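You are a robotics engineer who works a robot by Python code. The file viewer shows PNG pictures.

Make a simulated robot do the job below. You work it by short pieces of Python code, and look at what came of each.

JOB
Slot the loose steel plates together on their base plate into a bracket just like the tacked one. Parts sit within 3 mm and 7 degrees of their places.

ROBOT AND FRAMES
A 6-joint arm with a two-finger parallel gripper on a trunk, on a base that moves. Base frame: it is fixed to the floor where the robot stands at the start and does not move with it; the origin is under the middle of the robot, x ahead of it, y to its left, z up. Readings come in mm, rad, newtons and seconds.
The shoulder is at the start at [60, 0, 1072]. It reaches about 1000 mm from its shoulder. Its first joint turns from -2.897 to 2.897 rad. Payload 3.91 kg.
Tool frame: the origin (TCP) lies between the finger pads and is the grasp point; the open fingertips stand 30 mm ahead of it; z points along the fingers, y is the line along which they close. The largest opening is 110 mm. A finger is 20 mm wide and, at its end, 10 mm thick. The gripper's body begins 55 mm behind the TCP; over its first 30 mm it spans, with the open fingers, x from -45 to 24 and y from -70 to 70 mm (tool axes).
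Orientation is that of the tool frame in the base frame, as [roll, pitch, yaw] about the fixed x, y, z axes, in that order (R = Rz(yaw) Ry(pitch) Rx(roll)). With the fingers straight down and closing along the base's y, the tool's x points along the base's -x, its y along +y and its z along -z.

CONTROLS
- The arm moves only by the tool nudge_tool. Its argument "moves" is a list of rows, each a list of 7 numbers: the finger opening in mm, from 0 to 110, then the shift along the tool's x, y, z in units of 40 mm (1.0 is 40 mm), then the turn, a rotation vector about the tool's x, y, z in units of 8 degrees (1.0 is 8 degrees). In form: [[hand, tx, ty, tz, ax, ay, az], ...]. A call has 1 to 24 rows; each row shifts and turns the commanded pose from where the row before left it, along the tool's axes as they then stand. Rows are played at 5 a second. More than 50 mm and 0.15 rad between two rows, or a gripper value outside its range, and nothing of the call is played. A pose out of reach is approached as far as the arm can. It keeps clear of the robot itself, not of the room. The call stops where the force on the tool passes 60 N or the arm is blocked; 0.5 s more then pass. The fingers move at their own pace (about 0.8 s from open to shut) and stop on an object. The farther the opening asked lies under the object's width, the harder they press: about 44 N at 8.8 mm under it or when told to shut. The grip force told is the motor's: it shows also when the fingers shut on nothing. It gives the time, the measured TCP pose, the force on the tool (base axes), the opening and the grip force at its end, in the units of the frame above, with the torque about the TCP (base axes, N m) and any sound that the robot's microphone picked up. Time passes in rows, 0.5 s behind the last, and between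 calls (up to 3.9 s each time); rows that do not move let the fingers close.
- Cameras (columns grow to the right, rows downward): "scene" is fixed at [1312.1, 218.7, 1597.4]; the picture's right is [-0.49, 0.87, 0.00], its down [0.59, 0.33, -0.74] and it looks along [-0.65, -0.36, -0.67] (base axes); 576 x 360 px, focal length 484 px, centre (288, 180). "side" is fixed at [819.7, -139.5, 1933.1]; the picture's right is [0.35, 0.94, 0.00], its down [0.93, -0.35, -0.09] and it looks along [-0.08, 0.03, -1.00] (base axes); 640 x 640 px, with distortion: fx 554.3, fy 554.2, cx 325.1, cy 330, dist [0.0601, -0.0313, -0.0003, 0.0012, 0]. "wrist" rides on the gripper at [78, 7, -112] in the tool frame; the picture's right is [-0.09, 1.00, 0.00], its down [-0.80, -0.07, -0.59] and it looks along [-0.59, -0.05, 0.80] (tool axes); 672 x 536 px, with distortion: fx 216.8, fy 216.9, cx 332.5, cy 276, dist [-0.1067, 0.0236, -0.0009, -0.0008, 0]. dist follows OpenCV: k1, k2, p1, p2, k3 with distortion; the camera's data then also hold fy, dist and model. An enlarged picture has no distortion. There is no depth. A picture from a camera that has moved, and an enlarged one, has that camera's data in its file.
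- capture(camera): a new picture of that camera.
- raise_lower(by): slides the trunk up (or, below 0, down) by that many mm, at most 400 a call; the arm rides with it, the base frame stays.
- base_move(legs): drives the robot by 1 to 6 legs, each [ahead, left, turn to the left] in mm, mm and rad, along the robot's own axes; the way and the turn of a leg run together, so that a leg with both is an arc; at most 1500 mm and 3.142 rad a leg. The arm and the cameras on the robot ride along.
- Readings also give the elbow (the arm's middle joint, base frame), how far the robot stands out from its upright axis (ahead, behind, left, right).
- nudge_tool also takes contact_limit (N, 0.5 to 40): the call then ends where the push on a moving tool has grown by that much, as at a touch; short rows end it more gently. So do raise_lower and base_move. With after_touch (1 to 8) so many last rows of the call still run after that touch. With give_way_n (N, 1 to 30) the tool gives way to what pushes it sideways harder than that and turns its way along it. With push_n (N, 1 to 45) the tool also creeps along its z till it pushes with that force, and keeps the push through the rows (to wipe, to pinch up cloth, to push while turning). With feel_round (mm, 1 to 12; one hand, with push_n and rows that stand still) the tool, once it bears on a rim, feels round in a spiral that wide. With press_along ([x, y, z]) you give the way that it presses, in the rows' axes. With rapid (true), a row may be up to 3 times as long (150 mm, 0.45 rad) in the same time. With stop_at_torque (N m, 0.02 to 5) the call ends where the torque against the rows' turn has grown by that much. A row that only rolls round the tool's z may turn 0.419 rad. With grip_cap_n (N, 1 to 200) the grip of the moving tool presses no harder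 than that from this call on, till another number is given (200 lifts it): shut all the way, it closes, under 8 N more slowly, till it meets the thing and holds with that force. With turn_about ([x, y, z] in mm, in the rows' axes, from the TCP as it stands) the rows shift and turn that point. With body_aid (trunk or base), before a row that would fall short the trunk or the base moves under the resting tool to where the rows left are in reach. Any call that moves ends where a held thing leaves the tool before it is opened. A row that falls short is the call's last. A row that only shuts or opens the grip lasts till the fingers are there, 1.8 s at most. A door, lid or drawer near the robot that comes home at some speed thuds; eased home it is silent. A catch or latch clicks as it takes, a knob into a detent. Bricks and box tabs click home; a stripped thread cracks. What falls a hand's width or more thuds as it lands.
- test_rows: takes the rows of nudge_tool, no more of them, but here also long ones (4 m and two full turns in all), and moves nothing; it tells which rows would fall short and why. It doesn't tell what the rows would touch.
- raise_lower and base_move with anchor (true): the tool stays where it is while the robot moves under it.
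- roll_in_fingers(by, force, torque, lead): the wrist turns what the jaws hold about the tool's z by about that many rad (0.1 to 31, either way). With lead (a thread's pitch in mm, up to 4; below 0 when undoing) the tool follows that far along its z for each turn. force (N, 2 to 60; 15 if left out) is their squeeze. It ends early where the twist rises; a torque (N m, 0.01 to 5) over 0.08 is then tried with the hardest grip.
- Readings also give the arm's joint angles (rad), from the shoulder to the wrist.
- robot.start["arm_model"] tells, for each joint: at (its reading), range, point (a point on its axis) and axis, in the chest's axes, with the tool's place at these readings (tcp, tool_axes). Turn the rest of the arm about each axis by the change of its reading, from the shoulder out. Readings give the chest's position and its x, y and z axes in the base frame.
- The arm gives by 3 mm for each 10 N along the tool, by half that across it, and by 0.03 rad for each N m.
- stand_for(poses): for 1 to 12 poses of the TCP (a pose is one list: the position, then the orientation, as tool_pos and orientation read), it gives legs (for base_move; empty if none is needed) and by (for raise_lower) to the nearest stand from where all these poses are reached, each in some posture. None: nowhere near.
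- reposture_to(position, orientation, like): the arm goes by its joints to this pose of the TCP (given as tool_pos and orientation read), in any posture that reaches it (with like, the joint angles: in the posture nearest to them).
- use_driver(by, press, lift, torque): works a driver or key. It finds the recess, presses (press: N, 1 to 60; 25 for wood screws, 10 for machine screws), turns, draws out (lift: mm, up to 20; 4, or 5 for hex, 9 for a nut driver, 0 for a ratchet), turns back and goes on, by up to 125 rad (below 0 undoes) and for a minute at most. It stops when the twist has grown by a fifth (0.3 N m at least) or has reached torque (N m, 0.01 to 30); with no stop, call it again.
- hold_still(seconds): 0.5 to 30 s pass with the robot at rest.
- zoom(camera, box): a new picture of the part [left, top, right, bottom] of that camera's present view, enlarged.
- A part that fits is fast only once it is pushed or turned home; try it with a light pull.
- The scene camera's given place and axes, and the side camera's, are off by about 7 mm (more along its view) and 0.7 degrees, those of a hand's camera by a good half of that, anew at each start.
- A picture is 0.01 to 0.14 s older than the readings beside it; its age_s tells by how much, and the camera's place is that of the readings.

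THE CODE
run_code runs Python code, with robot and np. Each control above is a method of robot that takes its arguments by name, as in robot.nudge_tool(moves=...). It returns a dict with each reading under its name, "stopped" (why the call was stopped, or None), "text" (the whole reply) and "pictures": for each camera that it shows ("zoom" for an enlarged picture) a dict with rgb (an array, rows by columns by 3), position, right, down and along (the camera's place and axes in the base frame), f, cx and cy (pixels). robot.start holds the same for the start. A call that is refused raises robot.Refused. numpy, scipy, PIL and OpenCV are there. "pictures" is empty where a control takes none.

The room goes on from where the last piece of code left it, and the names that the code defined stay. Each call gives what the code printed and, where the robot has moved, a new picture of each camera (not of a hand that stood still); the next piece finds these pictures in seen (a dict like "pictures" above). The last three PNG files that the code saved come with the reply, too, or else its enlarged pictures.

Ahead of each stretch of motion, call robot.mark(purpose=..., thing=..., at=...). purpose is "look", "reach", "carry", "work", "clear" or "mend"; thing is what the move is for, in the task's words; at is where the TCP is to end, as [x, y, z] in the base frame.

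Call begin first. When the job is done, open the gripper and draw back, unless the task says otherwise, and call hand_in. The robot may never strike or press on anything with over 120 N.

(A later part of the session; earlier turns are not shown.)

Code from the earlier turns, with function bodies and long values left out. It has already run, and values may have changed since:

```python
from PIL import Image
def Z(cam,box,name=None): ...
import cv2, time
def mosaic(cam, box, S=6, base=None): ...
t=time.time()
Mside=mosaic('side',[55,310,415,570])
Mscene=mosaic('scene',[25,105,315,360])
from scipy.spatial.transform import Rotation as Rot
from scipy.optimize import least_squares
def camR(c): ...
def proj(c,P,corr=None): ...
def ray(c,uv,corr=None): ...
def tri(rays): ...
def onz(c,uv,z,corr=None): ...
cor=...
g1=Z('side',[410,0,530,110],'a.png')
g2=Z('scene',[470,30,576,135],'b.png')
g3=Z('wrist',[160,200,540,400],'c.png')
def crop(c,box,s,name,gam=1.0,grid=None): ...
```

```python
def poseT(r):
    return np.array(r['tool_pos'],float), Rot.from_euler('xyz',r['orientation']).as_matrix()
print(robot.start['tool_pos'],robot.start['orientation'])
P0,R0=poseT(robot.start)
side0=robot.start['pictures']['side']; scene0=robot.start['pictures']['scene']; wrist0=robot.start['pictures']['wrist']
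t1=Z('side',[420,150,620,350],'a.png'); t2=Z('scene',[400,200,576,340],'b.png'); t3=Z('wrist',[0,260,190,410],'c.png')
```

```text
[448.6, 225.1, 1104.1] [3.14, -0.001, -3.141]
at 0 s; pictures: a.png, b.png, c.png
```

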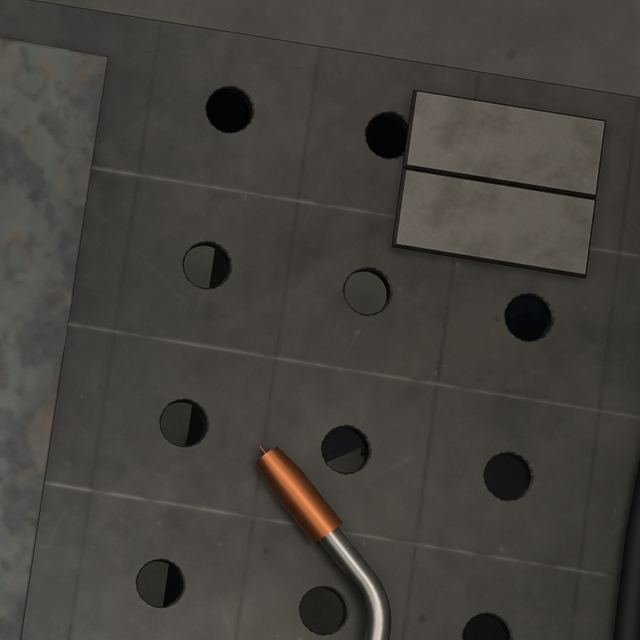

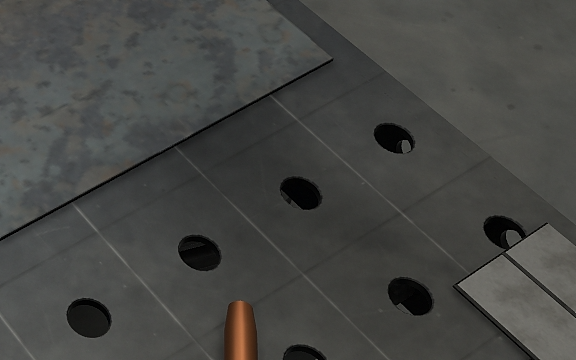

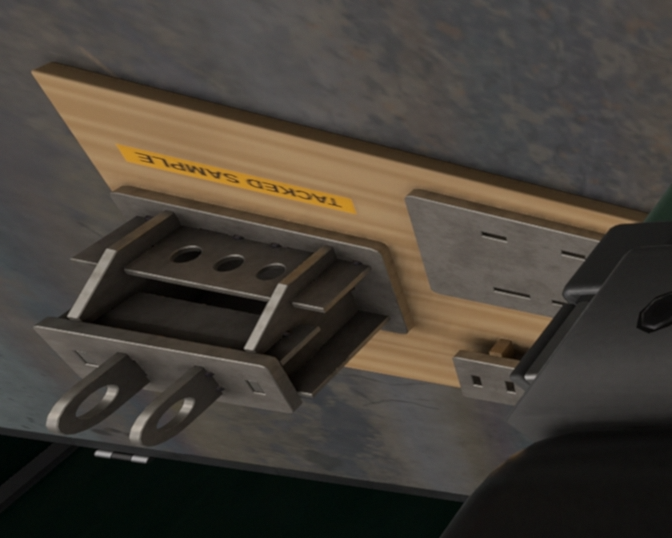

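```python
def meta(c): return {a:b for a,b in c.items() if a!='rgb'}
OBS=[]  # (camname, cam meta, uv, point id, toolpose or None, sigma px)
def add(cn,c,pid,uv,sig=1.0,tp=None): OBS.append((cn,meta(c),np.array(uv,float),pid,tp,sig))
for k,(a,b) in cor.items():
    add('side',Mside,k,a);add('scene',Mscene,k,b)
TP0=(P0,R0)
for k,uv in dict(sheet=(107,57),h00=(229,109),h10=(206,265),h20=(183.5,423),h30=(160,583),h11=(366,291.5),cp1=(416,91),cp2=(396,245)).items(): add('side',t1,k,uv)
for k,uv in dict(sheet=(332,58.5),h00=(394,138),h10=(300.5,193),h20=(199,252.5),h30=(88.5,317.5),h11=(410,297),cp1=(549,222),cp2=(456,284)).items(): add('scene',t2,k,uv)
for k,uv in dict(sheet=(321,139),h00=(374,178),h10=(333.5,238),h20=(302,285),h11=(396.5,261),cp2=(417,252)).items(): add('wrist',g3,k,uv,1.0,TP0)
for k,uv in dict(brd1=(32,71),lab1=(116,144),lab2=(348,196)).items(): add('wrist',t3,k,uv,1.5,TP0)
add('side',Mside,'lab1',(340,256));add('side',Mside,'lab2',(767,324));add('scene',Mscene,'lab1',(829,197));add('scene',Mscene,'lab2',(958,389))
for k,uv in dict(gA=(220,372),gB=(291,347),gD=(539,257)).items(): add('side',g1,k,uv,1.0,TP0)
for k,uv in dict(gA=(323,140),gB=(365,151),gC=(471,177),gD=(516,187)).items(): add('scene',g2,k,uv,1.0,TP0)
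for k,uv in dict(gE=(60,353),gF=(164.5,348),gG=(434,334),gH=(552,327)).items(): add('wrist',g3,k,uv,1.0,TP0)
LEVEL=[['brd1','brd2','brd3','lab1','lab2'],[k for k in cor if k[:2] in('sA','sB','lA','lB')],[k for k in cor if k[:2] in('d1','d4')],['h00','h10','h20','h30','h11']]
def gpts(g):
    xs,y1,y2,zs=g
    return dict(gA=[-xs,-y1,zs],gB=[-xs,-y2,zs],gC=[-xs,y2,zs],gD=[-xs,y1,zs],gE=[xs,-y1,zs],gF=[xs,-y2,zs],gG=[xs,y2,zs],gH=[xs,y1,zs])
def wcorr(cw,tp):
    return np.r_[tp[1]@cw[:3],tp[1]@cw[3:]]
def bundle(verbose=True):
    ids=sorted({o[3] for o in OBS if not o[3].startswith('g')})
    X0=[]
    for k in ids:
        rs=[ray(o[1],o[2]) for o in OBS if o[3]==k]; X0.append(tri(rs)[0])
    x0=np.r_[np.zeros(18),[22,58,33,-65],np.ravel(X0)]
    ix={k:i for i,k in enumerate(ids)}
    def res(x,show=False):
        C=dict(side=x[0:6]*[1,1,1,1e-3,1e-3,1e-3],scene=x[6:12]*[1,1,1,1e-3,1e-3,1e-3],wrist=x[12:18]*[1,1,1,1e-3,1e-3,1e-3]);G=gpts(x[18:22]);X=x[22:].reshape(-1,3)
        r=[]
        for cn,c,uv,pid,tp,sig in OBS:
            P=tp[0]+tp[1]@np.array(G[pid]) if pid.startswith('g') else X[ix[pid]]
            cc=wcorr(C[cn],tp) if cn=='wrist' else C[cn]
            e=(proj(c,P,cc)[0]-uv)/sig; r+=list(e)
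            if show and np.abs(e).max()>1.5: print(cn,pid,e)
        for L in LEVEL:
            z=np.array([X[ix[k],2] for k in L]); r+=list((z-z.mean())/0.2)
        r+=list(x[0:3]/5)+list(x[3:6]/8)+list(x[6:9]/5)+list(x[9:12]/8)+list(x[12:15]/3)+list(x[15:18]/5)
        return np.array(r) if not show else (C,G,{k:X[ix[k]] for k in ids})
    s=least_squares(res,x0,loss='soft_l1',f_scale=2)
    cov=np.linalg.inv(s.jac.T@s.jac)
    out=res(s.x,True)
    print('cost',s.cost,len(s.fun)-len(s.x)); print(s.x[:22]); print(np.sqrt(np.diag(cov))[:22])
    i=22+3*ix['sA_tl'];print('sd',np.sqrt(np.diag(cov))[i:i+3])
    return out
C,G,X=bundle()
ub=X['brd2']-X['brd1'];ub[2]=0;ub/=np.linalg.norm(ub);vb=np.array([ub[1],-ub[0],0]);print(ub,np.degrees(np.arctan2(vb[1],vb[0])))
for k in X: print(k,X[k],np.array([X[k]@ub,X[k]@vb]))
zt=X['h00'][2]
for uv in [(30,1),(300,43),(600,91)]:
    p=onz(t1,uv,zt,C['side']);print('edge',p,p@ub,p@vb)
```

```text
scene brd1 [1.75 0.48]
wrist lab2 [1.55 1.33]
cost 28.79483662935416 127
[ -1.22   0.76   2.92  -4.21  -4.75  -2.94  -3.36  -4.21   3.69   7.91  -0.4   -0.6    0.25  -2.98   2.44  -1.17  -3.1   -3.38  22.1   45.77  25.16 -68.99]
[2.88 2.26 3.43 1.77 2.74 2.26 3.89 2.03 2.88 1.23 1.89 2.33 0.85 0.21 2.85 1.34 3.45 2.25 0.77 0.27 0.19 2.93]
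sd [1.91 2.57 3.76]
[0.49 0.87 0.  ] -29.48006300048434
brd1 [ 567.07 -500.86  870.68] [-156.95  740.13]
brd2 [850.29   0.14 870.63] [418.56 740.13]
brd3 [ 877.73 -676.68  870.63] [-157.12 1097.09]
c1_bl [ 923.96 -217.57  940.79] [265.3  911.41]
c1_br [ 966.03 -143.02  941.16] [350.9  911.34]
c1_tl [ 919.47 -215.05  940.75] [265.28 906.26]
c1_tr [ 961.43 -140.67  940.88] [350.68 906.18]
c2_bl [ 962.93 -239.63  940.69] [265.28 956.18]
c2_br [1005.11 -165.13  941.16] [350.88 956.24]
c2_tl [ 958.45 -237.09  940.53] [265.28 951.03]
c2_tr [1000.56 -162.78  940.75] [350.7  951.12]
cp1 [605.5  409.68 862.13] [654.62 325.5 ]
cp2 [690.74 360.68 861.98] [653.91 423.81]
d1_bl [ 933.88 -439.02  892.79] [  77.41 1029.02]
d1_br [ 937.52 -432.71  892.87] [  84.68 1029.08]
d1_tl [ 914.76 -428.32  892.76] [  77.31 1007.11]
d1_tr [ 918.36 -422.09  892.88] [  84.5  1007.17]
d4_bl [ 982.81 -352.81  892.8 ] [ 176.53 1029.19]
d4_br [ 986.48 -346.34  892.9 ] [ 183.97 1029.2 ]
d4_tl [ 963.73 -342.01  892.8 ] [ 176.54 1007.26]
d4_tr [ 967.47 -335.54  892.89] [ 184.02 1007.33]
h00 [574.35 299.59 855.44] [543.45 352.55]
h10 [660.83 249.65 855.43] [542.53 452.42]
h11 [710.79 335.88 855.39] [642.19 453.47]
h20 [747.2  200.05 855.43] [541.86 552.  ]
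h30 [833.39 150.36 855.43] [541.02 651.49]
lA_bl [ 810.77 -344.36  879.17] [ 99.23 875.27]
lA_br [ 824.34 -320.69  879.24] [126.51 875.42]
lA_tl [ 804.22 -340.73  879.17] [ 99.15 867.77]
lA_tr [ 817.65 -317.01  879.27] [126.42 867.79]
lB_bl [ 832.44 -306.23  879.15] [143.08 875.37]
lB_br [ 845.87 -282.6   879.24] [170.26 875.43]
lB_tl [ 825.79 -302.56  879.17] [143.01 867.77]
lB_tr [ 839.29 -278.93  879.26] [170.21 867.89]
lab1 [ 629.83 -509.09  870.74] [-133.22  798.82]
lab2 [ 698.31 -388.44  870.73] [  5.51 799.06]
sA_bl [ 740.89 -306.07  879.18] [ 98.17 795.59]
sA_br [ 749.61 -291.11  879.2 ] [115.48 795.82]
sA_tl [ 734.53 -302.07  879.18] [ 98.52 788.08]
sA_tr [ 742.97 -287.47  879.2 ] [115.38 788.24]
sB_bl [ 768.42 -257.48  879.23] [154.01 795.64]
sB_br [ 777.15 -242.61  879.25] [171.26 795.92]
sB_tl [ 761.77 -253.72  879.23] [154.01 788.  ]
sB_tr [ 770.54 -238.85  879.24] [171.28 788.31]
sheet [518.65 239.43 860.26] [463.66 333.67]
tie_bl [ 843.05 -178.65  900.77] [259.36 821.81]
tie_br [907.48 -64.45 901.12] [390.48 821.7 ]
tie_tl [ 838.3  -176.01  900.36] [259.32 816.38]
tie_tr [902.87 -61.95 900.55] [390.39 816.46]
wl_bl [ 877.98 -208.45  918.78] [250.61 866.88]
wl_br [950.91 -78.59 918.38] [399.55 866.47]
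wl_tl [ 873.5  -205.81  918.55] [250.7  861.69]
wl_tr [946.37 -76.12 918.11] [399.46 861.3 ]
wt_bl [ 994.31 -274.98  947.47] [ 249.95 1000.9 ]
wt_br [1068.1  -144.85  947.68] [ 399.54 1001.1 ]
wt_tl [ 990.09 -272.51  947.49] [250.02 996.01]
wt_tr [1063.68 -142.54  947.31] [399.37 996.11]
edge [466.63 209.44 855.44] 411.9580639719866 303.14190734814787
edge [550.66 356.85 855.44] 581.6423196448717 303.74732801690254
edge [644.34 519.49 855.44] 769.3221107470172 305.2617564862711
at 0 s; pictures: none, as the robot has not moved
```

```python
def W(u,v,z): return ub*u+vb*v+np.array([0,0,z])
def UV(P): P=np.asarray(P,float); return np.stack([P@ub,P@vb,P[...,2]],-1)
head=np.arctan2(vb[1],vb[0])
def Rdown(yaw):  # yaw = 0: as at the start (tool x to -x, y to +y)
    return Rot.from_euler('z',yaw).as_matrix()@np.diag([-1.,1,-1])
def eul(R): return list(Rot.from_matrix(R).as_euler('xyz'))
poses=[list(W(325,998,960))+eul(Rdown(head+np.pi/2)),list(W(325,998,1030))+eul(Rdown(head+np.pi/2)),list(W(131,1018,910))+eul(Rdown(head+np.pi/2)),
       list(W(135,792,930))+eul(Rdown(head+np.pi/2)),list(W(360,773,920))+eul(Rdown(head+np.pi/2))]
r=robot.stand_for(poses=[[float(x) for x in p] for p in poses]);print(r['text'])
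k1=Z('side',[180,0,380,150],'a.png');k2=Z('scene',[360,40,500,190],'b.png');k3=Z('wrist',[100,0,420,220],'c.png')
```

```text
legs: None
by: None
at 0 s; pictures: scene, wrist, side, a.png, b.png, c.png
```

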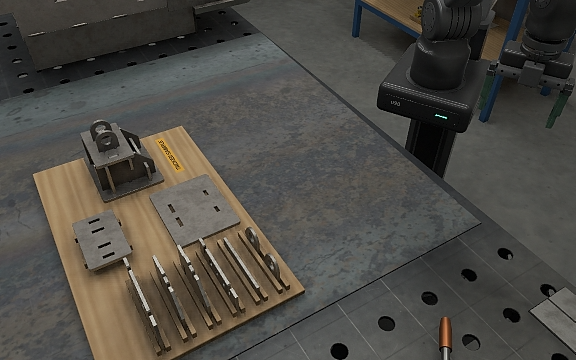

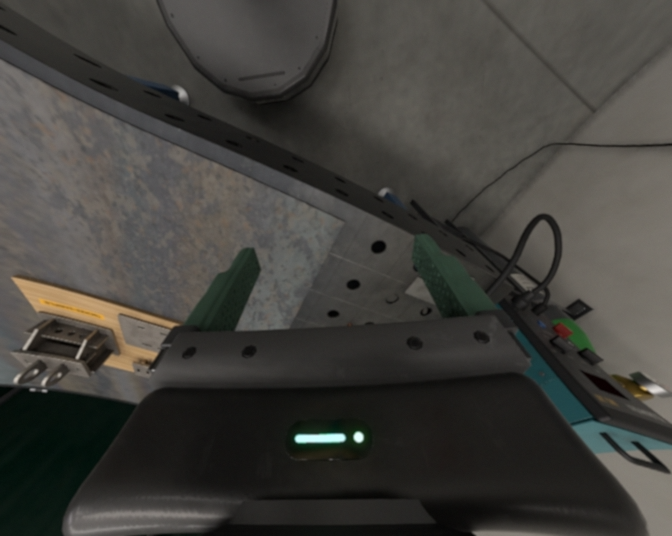

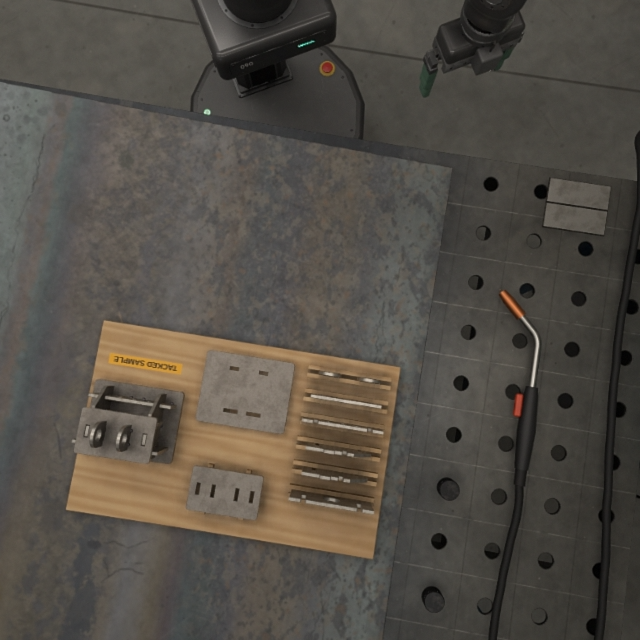

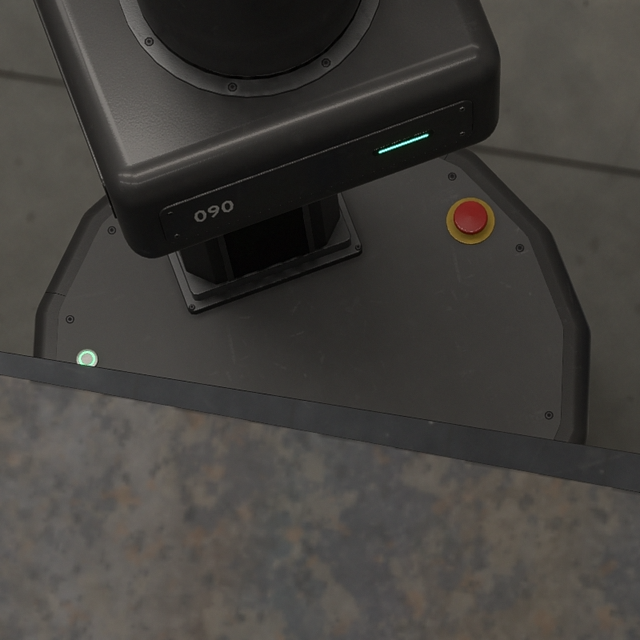

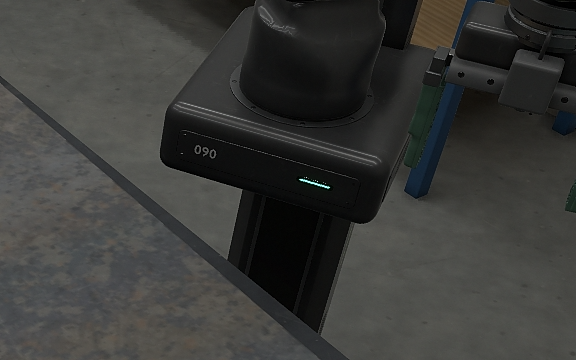

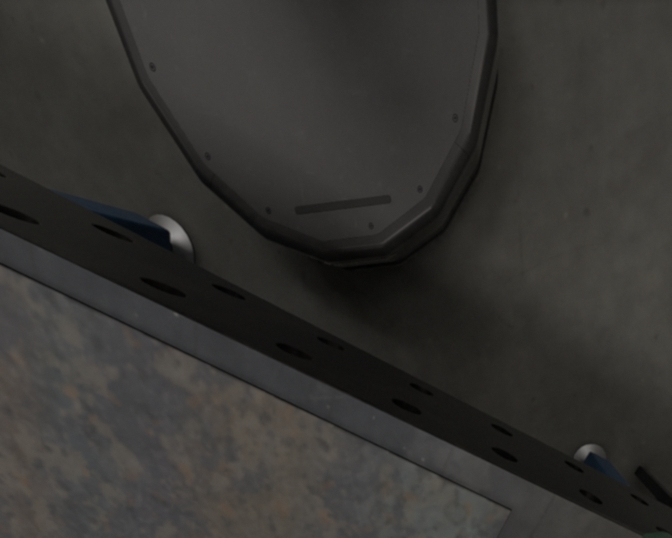

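```python
def tri2(ca,a,cb,b): return tri([ray(ca,a,C['side']),ray(cb,b,C['scene'])])
print('led',tri2(k1,(379,151),k2,(300,180)),tri2(k1,(428,135),k2,(330,186)))
print('090',tri2(k1,(214,211),k2,(205,152)))
print('screws',tri2(k1,(462,108),k2,(353,185)),tri2(k1,(462,134),k2,(350,202)),tri2(k1,(171,212),k2,(184,134)),tri2(k1,(178,236),k2,(183,151)))
for uv in [(178,238),(591,458)]:
    p=onz(k3,uv,10,wcorr(C['wrist'],TP0));print('foot',p,UV(p))
for uv in [(152,216),(193,250),(575,455),(606,455),(592,444)]:
    p=onz(k3,uv,10,wcorr(C['wrist'],TP0));print('footrim',p,UV(p))
for p in poses:
    r=robot.stand_for(poses=[[float(x) for x in p]]);print(UV(p[:3]),r['text'])
```

```text
led (array([172.07,  41.83, 851.29]), [np.float64(0.4712527799717928), np.float64(0.4712527799718547)]) (array([175.48,  74.6 , 856.37]), [np.float64(0.46772525578416274), np.float64(0.4677252557841862)])
090 (array([173.41, -69.95, 852.55]), [np.float64(0.34253155068936914), np.float64(0.34253155068927493)])
screws (array([171.34,  98.38, 863.8 ]), [np.float64(0.6373810459241472), np.float64(0.6373810459241569)]) (array([173.36,  98.94, 841.76]), [np.float64(1.2938597766173208), np.float64(1.2938597766173567)]) (array([174.98, -96.91, 869.35]), [np.float64(0.9644962543071348), np.float64(0.9644962543070125)]) (array([177.31, -95.74, 847.43]), [np.float64(0.7574887171170019), np.float64(0.7574887171170528)])
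foot [ 180.98 -436.5    10.  ] [-290.92  372.36   10.  ]
foot [734.9  502.14  10.  ] [798.78 392.64  10.  ]
footrim [ 142.76 -473.28   10.  ] [-341.75  357.18   10.  ]
footrim [ 202.77 -413.86   10.  ] [-260.49  380.19   10.  ]
footrim [722.4  455.49  10.  ] [752.02 404.72  10.  ]
footrim [730.14 544.77  10.  ] [833.56 367.52  10.  ]
footrim [696.09 502.37  10.  ] [779.89 358.74  10.  ]
[325. 998. 960.] legs: None
by: None
[ 325.  998. 1030.] legs: None
by: None
[ 131. 1018.  910.] legs: [[300.0, -75.0, 0.0]]
by: -300.0
[135. 792. 930.] legs: [[225.0, -75.0, 0.0]]
by: -300.0
[360. 773. 920.] legs: [[300.0, 0.0, 0.0]]
by: -300.0
at 0 s; pictures: scene, wrist, side
```

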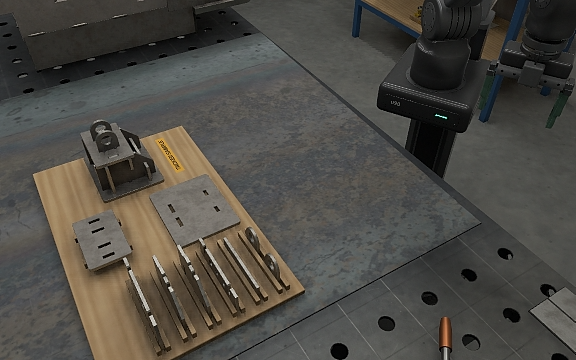

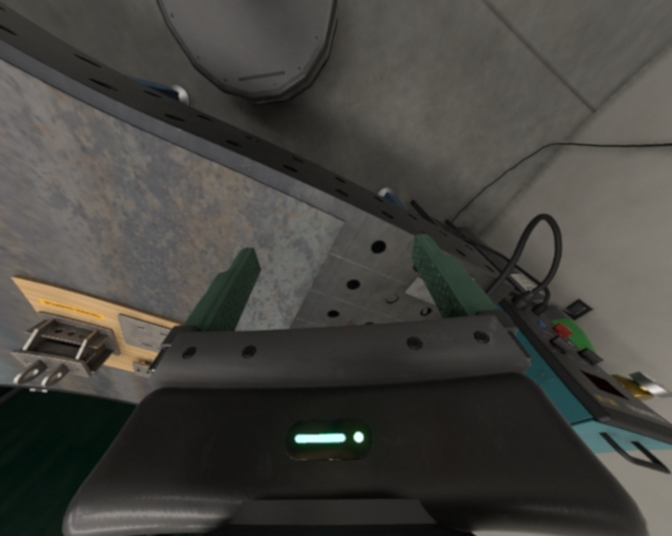

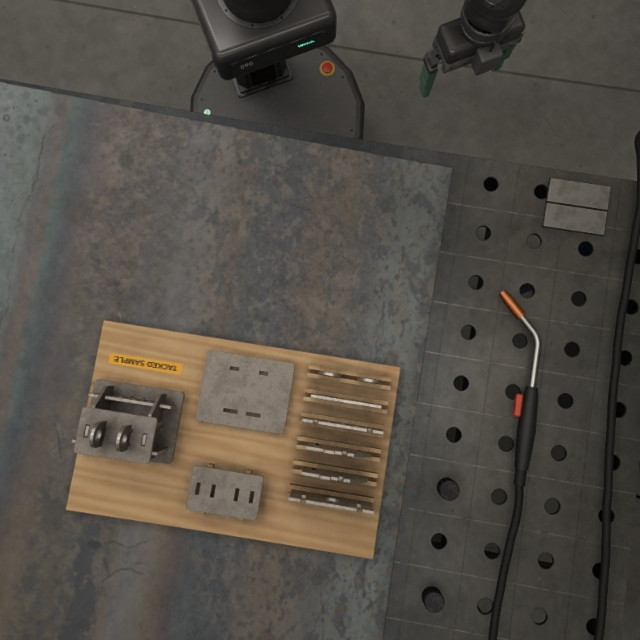

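```python
cw=wcorr(C['wrist'],TP0)
for uv in [(0,440),(465,502)]:
    print('far edge',UV(onz(t3,uv,855,cw)))
r=robot.test_rows(moves=[[110,-8,-5.6,0,0,0,0],[110,-1,0,0,0,0,0],[110,-0.5,0,0,0,0,0],[110,-0.5,0,0,0,0,0],[110,0,0,4,0,0,0],[110,-0.5,0,0,0,0,0],[110,-0.5,0,0,0,0,0]]);print(r['text'])
q1=Z('scene',[370,70,470,135]);q2=Z('side',[200,0,345,100]);q3=Z('wrist',[0,0,336,200])
for q,n in ((q1,'a.png'),(q2,'b.png'),(q3,'c.png')):
    crop(q,[0,0,q['rgb'].shape[1],q['rgb'].shape[0]],1.5,n,0.55)
```

```text
far edge [-481.35 1500.27  855.  ]
far edge [  -5.89 1482.11  855.  ]
would fall short: row 3, 4, 5, 6, 7 (row 3: joint 3 at its end (1 is at the shoulder); short by 12.0 mm and 0.0 rad; no clear posture reaches the last pose from here; it does with the base 100.0 mm ahead and 0.0 to the left; it does with the tool turned by [0.0, -0.524, 0.0] rad about the base axes; with body_aid the robot looks for a place from which the rows are in reach)
at 0 s; pictures: scene, wrist, side, a.png, b.png, c.png
```

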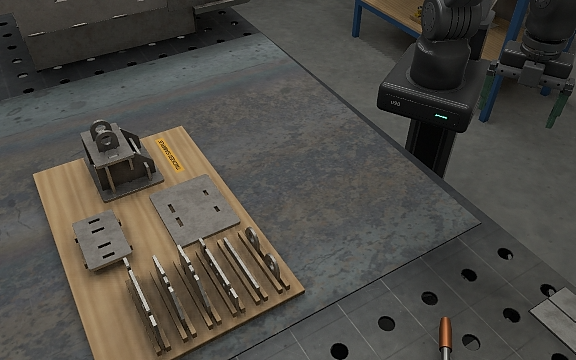

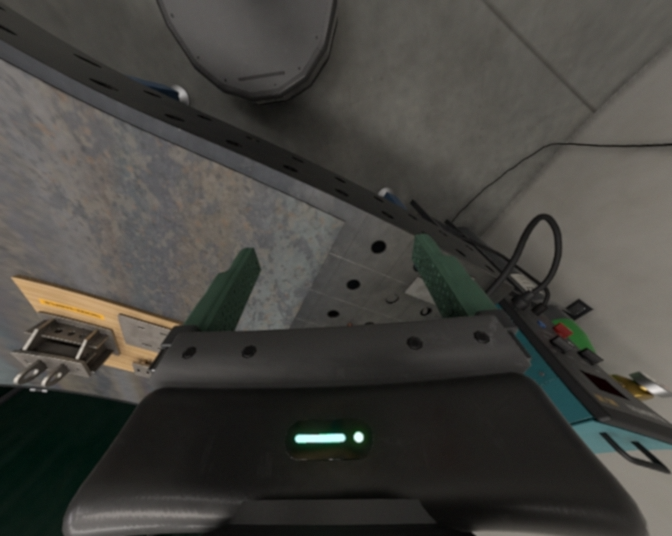

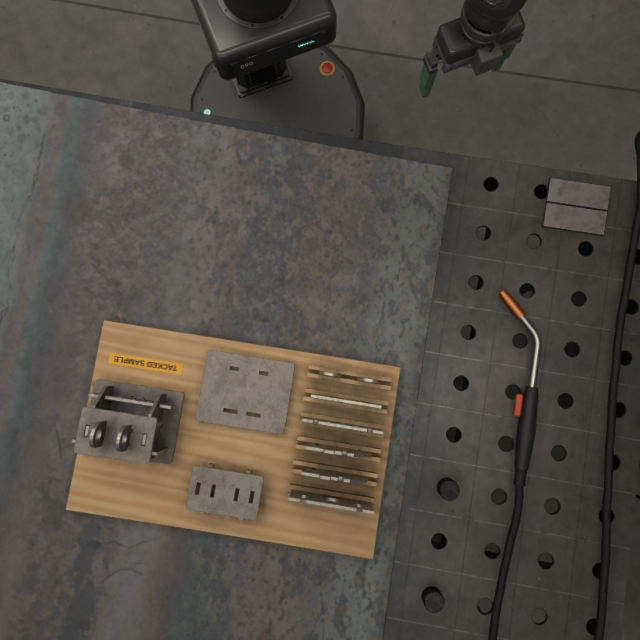

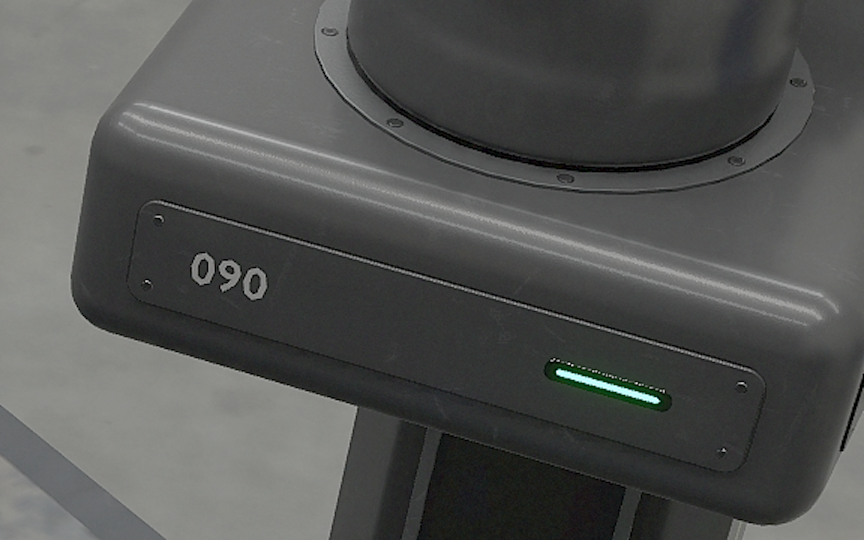

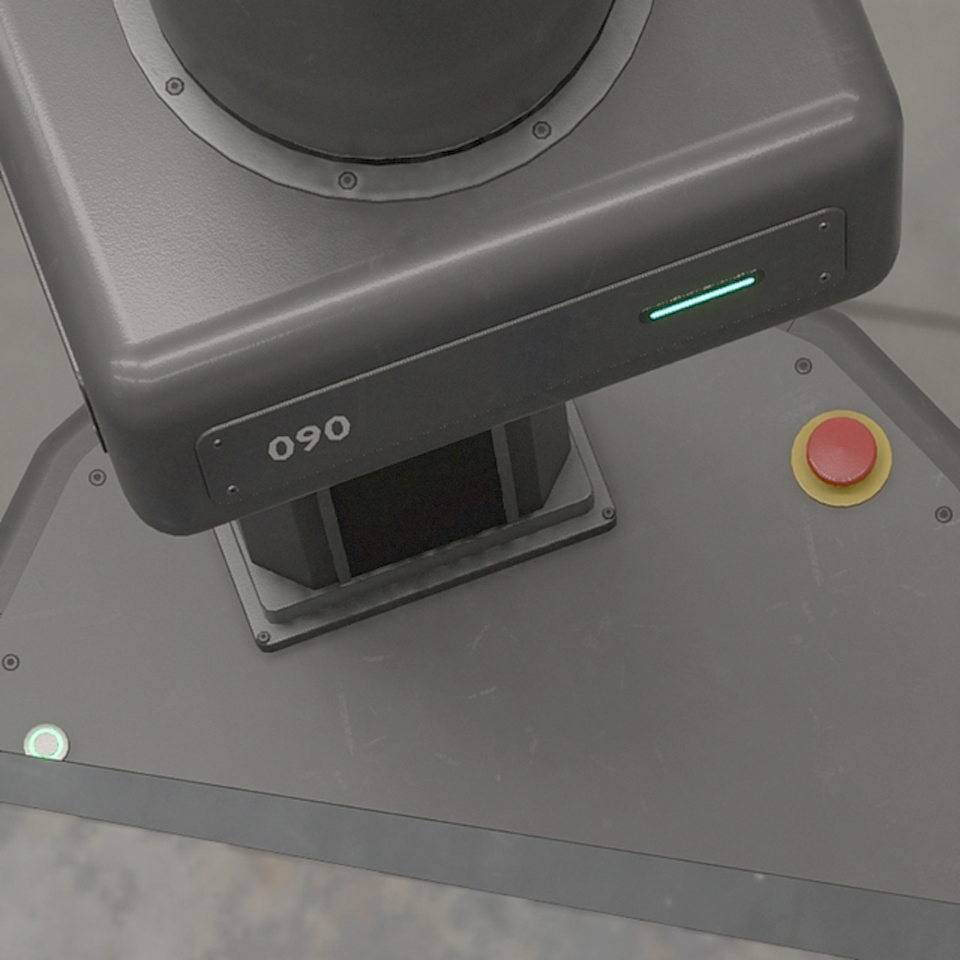

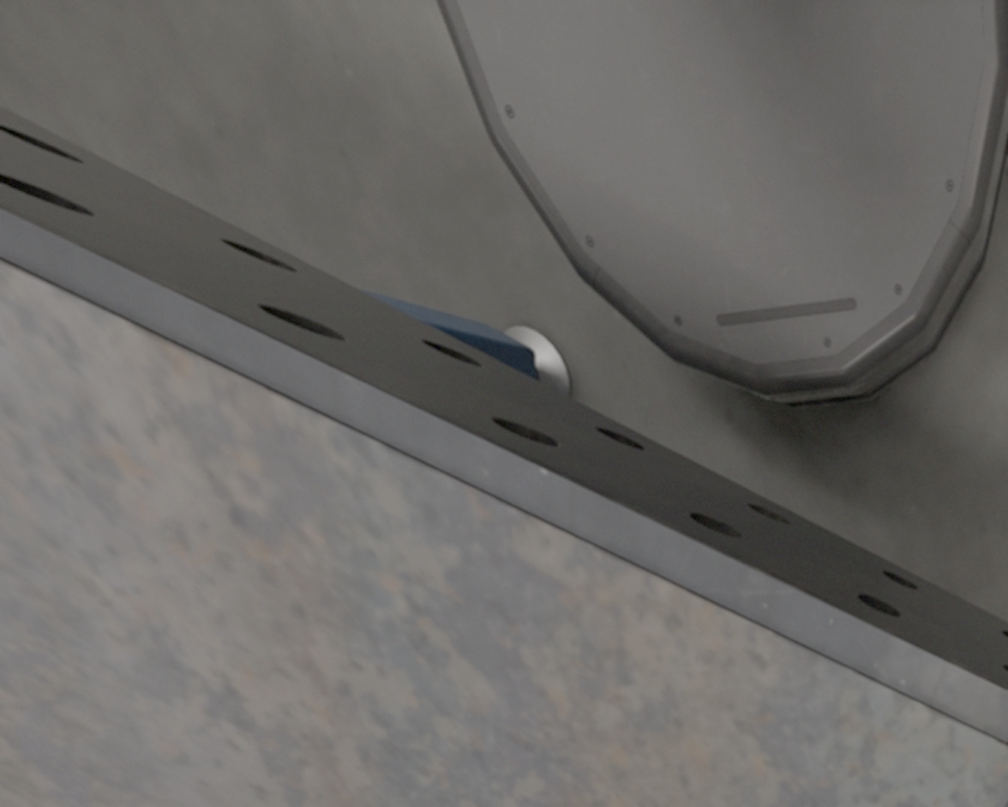

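```python
def uc(uv,s,off=(0,0)): return ((uv[0]+0.5)/s-0.5+off[0],(uv[1]+0.5)/s-0.5+off[1])
for k,(a,b) in dict(p1=((217,442),(158,220)),p2=((232,489),(146,285)),p3=((823,226),(741,387)),p4=((823,276),(721,453)),f1=((174,86),(329,32)),f2=((347,180),(394,122)),f3=((542,130),(566,178))).items():
    add('side',q2,k,uc(a,1.5));add('scene',q1,k,uc(b,1.5))
LEVEL+= [['p1','p3'],['p2','p4'],['f1','f2','f3']]
C,G,X=bundle()
for k in ['p1','p2','p3','p4','f1','f2','f3','sheet','h00','sA_tl','brd1']: print(k,X[k])
# lower silhouette of chest in plane x = front
for c,cn,uv in((q1,'scene',(400,417)),(q2,'side',(520,417))):
    p,d=ray(c,uc(uv,1.5),C[cn]); xf=X['p1'][0]-1; print(p+d*(xf-p[0])/d[0],d)
# column front
for c,cn,uv in((q2,'side',(350,577)),(q2,'side',(505,523)),(q2,'side',(842,458)),(q2,'side',(943,514)),(q2,'side',(10,662))):
    for z in (200,250,300): print(uv,onz(c,uc(uv,1.5),z,C[cn]))
```

```text
scene brd1 [1.74 0.61]
wrist lab2 [1.55 1.3 ]
cost 29.417323195350846 141
[ -2.13   0.52   3.    -3.86  -5.74  -2.94  -3.09  -4.28   3.66   7.99  -0.16  -0.71   0.19  -2.99   2.46  -1.15  -3.71  -3.49  22.    45.78  25.17 -68.99]
[2.63 2.22 3.42 1.68 2.4  2.26 3.86 2.02 2.88 1.19 1.88 2.32 0.85 0.21 2.85 1.33 3.4  2.25 0.77 0.27 0.18 2.93]
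sd [1.9  2.55 3.74]
p1 [173.32 -97.   866.37]
p2 [173.84 -96.95 840.83]
p3 [173.3   97.96 866.39]
p4 [173.24  97.86 840.82]
f1 [ 86.13 -73.3  900.14]
f2 [131.35 -35.6  900.16]
f3 [136.87  23.5  900.16]
sheet [518.87 239.46 860.5 ]
h00 [574.56 299.62 855.71]
sA_tl [ 734.69 -301.9   879.41]
brd1 [ 567.34 -500.54  870.97]
[172.32  -4.59 818.1 ] [-0.81 -0.16 -0.56]
[172.32  -3.39 822.15] [-0.5   0.1  -0.86]
(350, 577) [-140.53  -33.31  200.  ]
(350, 577) [-112.94  -36.35  250.  ]
(350, 577) [-85.35 -39.4  300.  ]
(505, 523) [-139.81   46.9   200.  ]
(505, 523) [-112.24   41.54  250.  ]
(505, 523) [-84.66  36.19 300.  ]
(842, 458) [-113.13  212.56  200.  ]
(842, 458) [-86.33 202.44 250.  ]
(842, 458) [-59.52 192.31 300.  ]
(943, 514) [-69.09 248.73 200.  ]
(943, 514) [-43.55 237.57 250.  ]
(943, 514) [-18.02 226.4  300.  ]
(10, 662) [-158.07 -202.95  200.  ]
(10, 662) [-129.97 -201.11  250.  ]
(10, 662) [-101.87 -199.26  300.  ]
at 0 s; pictures: none, as the robot has not moved
```

```python
ub=X['brd2']-X['brd1'];ub[2]=0;ub/=np.linalg.norm(ub);vb=np.array([ub[1],-ub[0],0]);head=np.arctan2(vb[1],vb[0])
def fl(a): return [float(x) for x in a]
LOG=[]
def show(r):
    LOG.append({k:v for k,v in r.items() if k!='pictures'})
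    P,R=poseT(r); 
    yaw=np.degrees(np.arctan2(-R[1,0],-R[0,0])-head)
    print('t',r['time'],'stop',r['stopped'],'| uvz',UV(P),'yaw %.2f'%yaw,'tilt(u,v) deg',np.degrees(UV(R[:,2])[:2]),'| F',UV(r['contact_force']),'T',UV(r['ft_torque']),'open',r['opening'],'grip',r['grasp_force'],'trunk',r['trunk travel left (down, up)'])
    for k in r:
        if k not in robot.start: print('  ',k,r[k])
robot.mark(purpose='reach',thing='low web plate with three holes',at=fl(W(325,864,924)))
r=robot.raise_lower(by=53);show(r);print(r['text'])
th=head; V=np.array([[np.sin(th),-(1-np.cos(th))],[1-np.cos(th),np.sin(th)]])/th
al=np.linalg.solve(V,W(230,105,0)[:2]);print(al)
r=robot.base_move(legs=[[float(al[0]),float(al[1]),float(th)]]);show(r);print(r['text'])
print(UV(np.r_[r['robot x, y, heading'][:2],0]),r['robot x, y, heading'][2]-head)
```

```text
t 1.2 stop None | uvz [ 416.51  278.94 1156.  ] yaw 29.52 tilt(u,v) deg [-0.09 -0.08] | F [0.05 0.09 0.6 ] T [-0.02  0.    0.01] open 110.0 grip 0.1 trunk [-540.0, 0.0]
time: 1.2
tool_pos: [447.8, 225.3, 1156.0]
orientation: [-3.141, -0.002, -3.141]
contact_force: [0.1, 0.0, 0.6]
ft_torque: [-0.01, -0.02, 0.01]
opening: 110.0
grasp_force: 0.1
joint angles: [-0.672, 0.41, 0.0, 1.531, 0.0, 1.203, 0.67]
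elbow: [160.8, 77.5, 1534.0]
trunk travel left (down, up): [-540.0, 0.0]
robot x, y, heading: [1.4, -2.5, -0.002]
stands out: [499.0, 280.0, 331.0, 280.0]
chest position: [1.0, 0.2, 1124.1]
chest axes: [[1.0, 0.0, -0.0006], [0.0, 1.0, -0.0008], [0.0006, 0.0008, 1.0]]
[161.85 197.89]
t 3.4 stop None | uvz [ 458.18  553.59 1156.  ] yaw 0.69 tilt(u,v) deg [ 0.03 -0.11] | F [-0.37 -0.25  0.9 ] T [-0.03 -0.02 -0.03] open 110.0 grip 0.1 trunk [-539.0, 1.0]
time: 3.4
tool_pos: [707.4, 126.4, 1156.0]
orientation: [3.141, -0.002, 2.639]
contact_force: [-0.4, -0.2, 0.9]
ft_torque: [-0.03, -0.02, -0.03]
opening: 110.0
grasp_force: 0.1
joint angles: [-0.672, 0.41, 0.0, 1.529, 0.0, 1.203, 0.67]
elbow: [385.4, 137.6, 1538.7]
trunk travel left (down, up): [-539.0, 1.0]
robot x, y, heading: [207.7, 147.3, -0.503]
stands out: [499.0, 280.0, 331.0, 280.0]
chest position: [207.6, 145.6, 1123.9]
chest axes: [[0.876, -0.4823, -0.0008], [0.4823, 0.876, -0.0009], [0.0011, 0.0005, 1.0]]
[230.45 108.31   0.  ] 0.011551418207301767
at 3 s; pictures: scene, wrist, side
```

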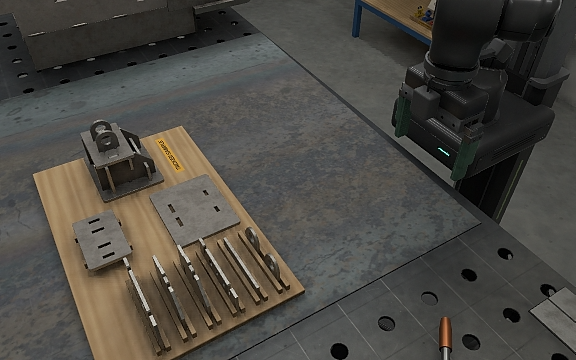

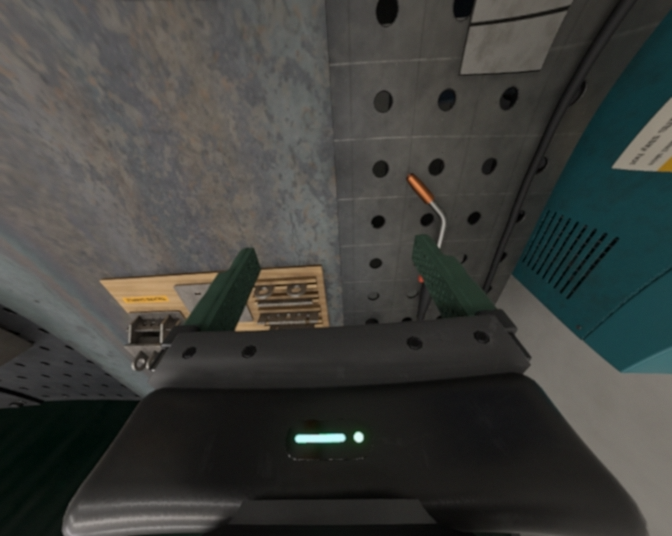

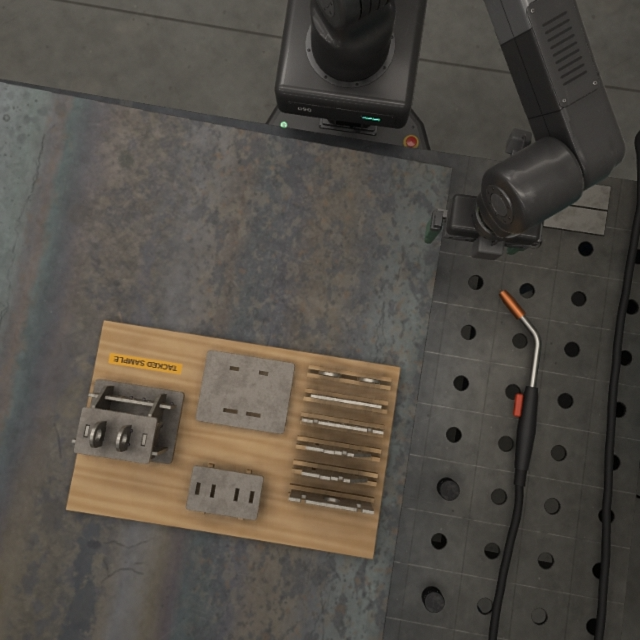

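```python
TP1=poseT(r)
e1=Z('scene',[388,75,484,135]);e1b=Z('scene',[388,125,484,185]);e2=Z('side',[420,170,550,280]);e3=Z('wrist',[225,255,345,335]);e4=Z('wrist',[90,260,210,375]);e5=Z('wrist',[340,0,560,240]);e6=Z('side',[265,30,425,160])
def gam(im,g): return (255*(im/255.)**g).astype(np.uint8)
def save(im,n): Image.fromarray(im).save(n)
save(gam(np.hstack([np.vstack([e1['rgb'],e1b['rgb']])[:640],e2['rgb'],e6['rgb']]),0.6),'a.png')
save(gam(np.hstack([e3['rgb'],e4['rgb']]),0.8),'b.png');save(gam(e5['rgb'],0.7),'c.png')
```

```text
at 3 s; pictures: a.png, b.png, c.png
```

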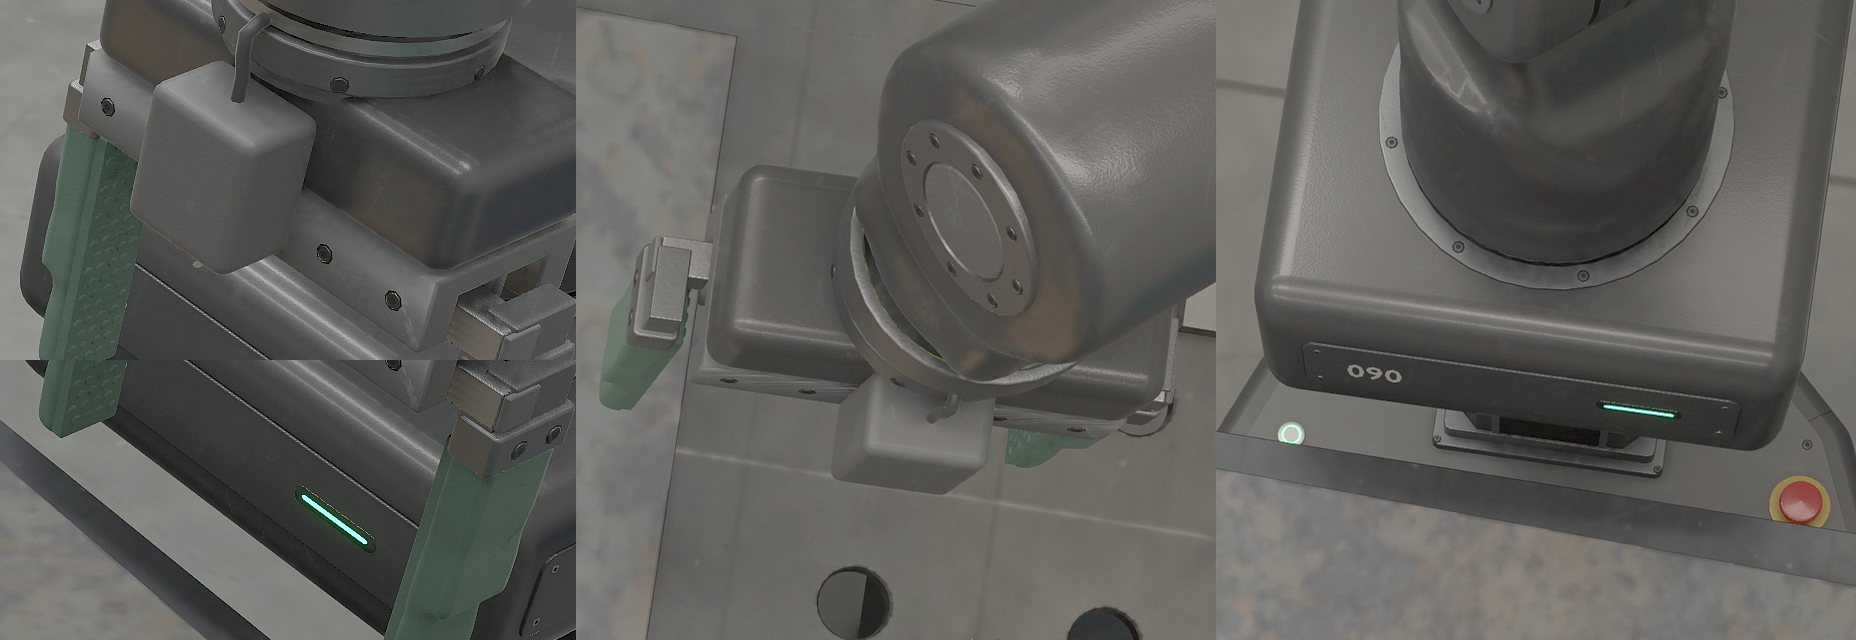

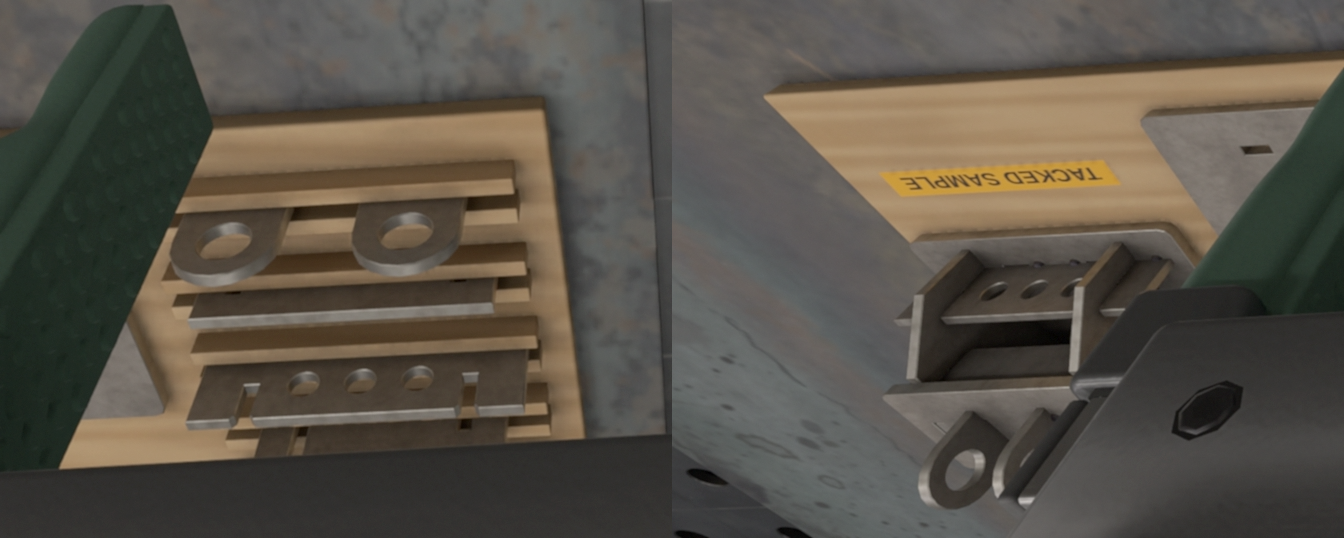

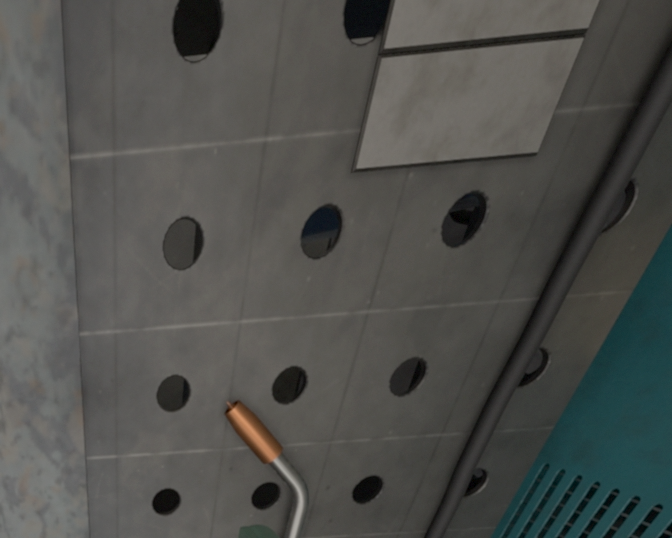

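```python
for k,uv in dict(gA=(107.5,106),gC=(324,253.5),gD=(393,300)).items(): add('scene',e1,k,uv,1.5,TP1)
for k,uv in dict(gA=(728-576,380),gB=(807-576,392),gC=(1000-576,419),gD=(1076-576,429)).items(): add('side',e2,k,uv,2,TP1)
for k,uv in dict(brd2=(545,109),wl_bl=(185,428),wl_br=(524,415),tie_bl=(189,329),tie_br=(493,315)).items(): add('wrist',e3,k,uv,1.5,TP1)
for k,uv in dict(brd1=(764-672,97),lab1=(880-672,172),lab2=(1103-672,161)).items(): add('wrist',e4,k,uv,1.5,TP1)
for k,uv in dict(h20=(183,242.5),h30=(173,392.5),cp2=(356,168)).items(): add('wrist',e5,k,uv,1.5,TP1)
C,G,X=bundle()
for k in ['wl_bl','wl_tl','wl_br','wl_tr','sheet','sA_tl']: print(k,UV(X[k]))
CMD=[TP1[0].copy(),TP1[1].copy()]; HAND=[110.]
def RY(deg): return Rdown(head+np.radians(deg))
def rows_for(Ps,Rs,Hs,P,R):
    rows=[]
    for p,q,h in zip(Ps,Rs,Hs):
        d=R.T@(p-P); a=Rot.from_matrix(R.T@q).as_rotvec()
        assert np.linalg.norm(d)<49.9 and np.linalg.norm(a)<0.1499,(np.linalg.norm(d),np.linalg.norm(a))
        rows.append([float(h)]+fl(d/40)+fl(np.degrees(a)/8)); P,R=p,q
    return rows
def roundpath(pts,rad):
    pts=[np.array(p,float) for p in pts]; out=[pts[0]]
    for i in range(1,len(pts)-1):
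        a,b,c=pts[i-1],pts[i],pts[i+1]; la=np.linalg.norm(b-a); lc=np.linalg.norm(c-b)
        rr=rad[i-1] if hasattr(rad,'__len__') else rad
        ra=min(rr,la*(0.999 if i==1 else 0.5)); rc=min(rr,lc*(0.999 if i==len(pts)-2 else 0.5))
        s=b+(a-b)/la*ra; e=b+(c-b)/lc*rc
        for t in np.linspace(0,1,15): out.append((1-t)**2*s+2*t*(1-t)*b+t*t*e)
    out.append(pts[-1]); out=np.array(out)
    L=np.r_[0,np.cumsum(np.linalg.norm(np.diff(out,axis=0),axis=1))]
    return out,L
def plan(pts,R1=None,hand=None,vmax=40,rad=40,rot=(0,1),hs=(0,1),nmin=2):
    P,R=CMD; R1=R if R1 is None else R1; h0=HAND[0]; h1=h0 if hand is None else hand
    path,L=roundpath([P]+list(pts),rad); rv=Rot.from_matrix(R1@R.T).as_rotvec()
    for n in range(nmin,100):
        t=(np.arange(n)+0.5)/n; v=np.minimum(1,np.minimum(t/0.22,(1-t)/0.3)); s=np.cumsum(v)/v.sum()
        Ps=np.stack([np.interp(s*L[-1],L,path[:,i]) for i in range(3)],1)
        w=np.clip((s-rot[0])/(rot[1]-rot[0]),0,1)
        if np.diff(np.r_[0,s]).max()*L[-1]<=vmax and np.diff(np.r_[0,w]).max()*np.linalg.norm(rv)<=0.147: break
    Rs=[Rot.from_rotvec(rv*x).as_matrix()@R for x in w]
    Hs=h0+(h1-h0)*np.clip((s-hs[0])/(hs[1]-hs[0]),0,1)
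    return list(Ps),Rs,list(Hs)
def play(Ps,Rs,Hs,**kw):
    rows=rows_for(Ps,Rs,Hs,*CMD)
    for i in range(0,len(rows),24):
        r=robot.nudge_tool(moves=rows[i:i+24],**kw)
        j=min(i+24,len(rows))-1
        CMD[0]=np.array(Ps[j]);CMD[1]=Rs[j];HAND[0]=Hs[j]
        show(r); P,R=poseT(r); print('   meas-cmd',UV(P-CMD[0]),np.degrees(UV(Rot.from_matrix(R@CMD[1].T).as_rotvec())),len(rows),'rows')
        if r['stopped']: print(r['text']); break
    return r
def go(pts,R1=None,hand=None,kw={},**k): return play(*plan(pts,R1,hand,**k),**kw)
c=np.mean([UV(X[k]) for k in ['wl_bl','wl_tl','wl_br','wl_tr']],0);print(c)
robot.mark(purpose='reach',thing='low web plate with three holes',at=fl(W(c[0],c[1],c[2]+6)))
r=go([W(c[0],c[1],1045),W(c[0],c[1],c[2]+48)],RY(-90),24,vmax=45,rad=90,rot=(0,0.95),hs=(0,0.7))
```

```text
scene brd1 [1.72 0.56]
side wl_bl [-0.36 -1.6 ]
wrist lab2 [0.57 2.88]
wrist wl_bl [2.06 1.26]
wrist tie_br [ 0.75 -1.74]
wrist lab2 [ 0.01 -1.83]
wrist h20 [-6.6  99.02]
wrist h30 [-4.4  71.42]
wrist cp2 [-1.53  0.74]
cost 400.5850887177637 177
[ -4.13   2.28   2.64  -4.55  -6.74  -0.47  -5.98  -1.52   3.55   6.74  -0.82   1.78  -1.93  -2.94   2.27   0.38   3.84  -4.14  20.29  45.71  25.12 -68.87]
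[1.28 1.13 2.61 1.3  1.58 1.14 1.07 1.01 2.59 0.99 1.08 1.18 0.62 0.14 2.54 1.07 2.4  1.26 0.56 0.14 0.13 2.54]
sd [0.73 0.84 2.68]
wl_bl [251.16 865.34 919.28]
wl_tl [251.54 860.32 919.55]
wl_br [400.25 864.79 919.57]
wl_tr [400.15 859.58 919.04]
sheet [462.93 332.79 861.05]
sA_tl [ 99.44 787.24 880.39]
[325.77 862.51 919.36]
t 7.6 stop None | uvz [325.41 863.11 969.  ] yaw -89.96 tilt(u,v) deg [-0.11  0.09] | F [-0.01 -0.22 -0.2 ] T [-0.   -0.01  0.  ] open 24.5 grip 0.0 trunk [-539.0, 1.0]
   joints allow a turn about the tool's z of [1.222, -4.712]
   meas-cmd [-0.36  0.61  1.64] [-0.09 -0.11  0.04] 16 rows
at 8 s; pictures: scene, wrist, side
```

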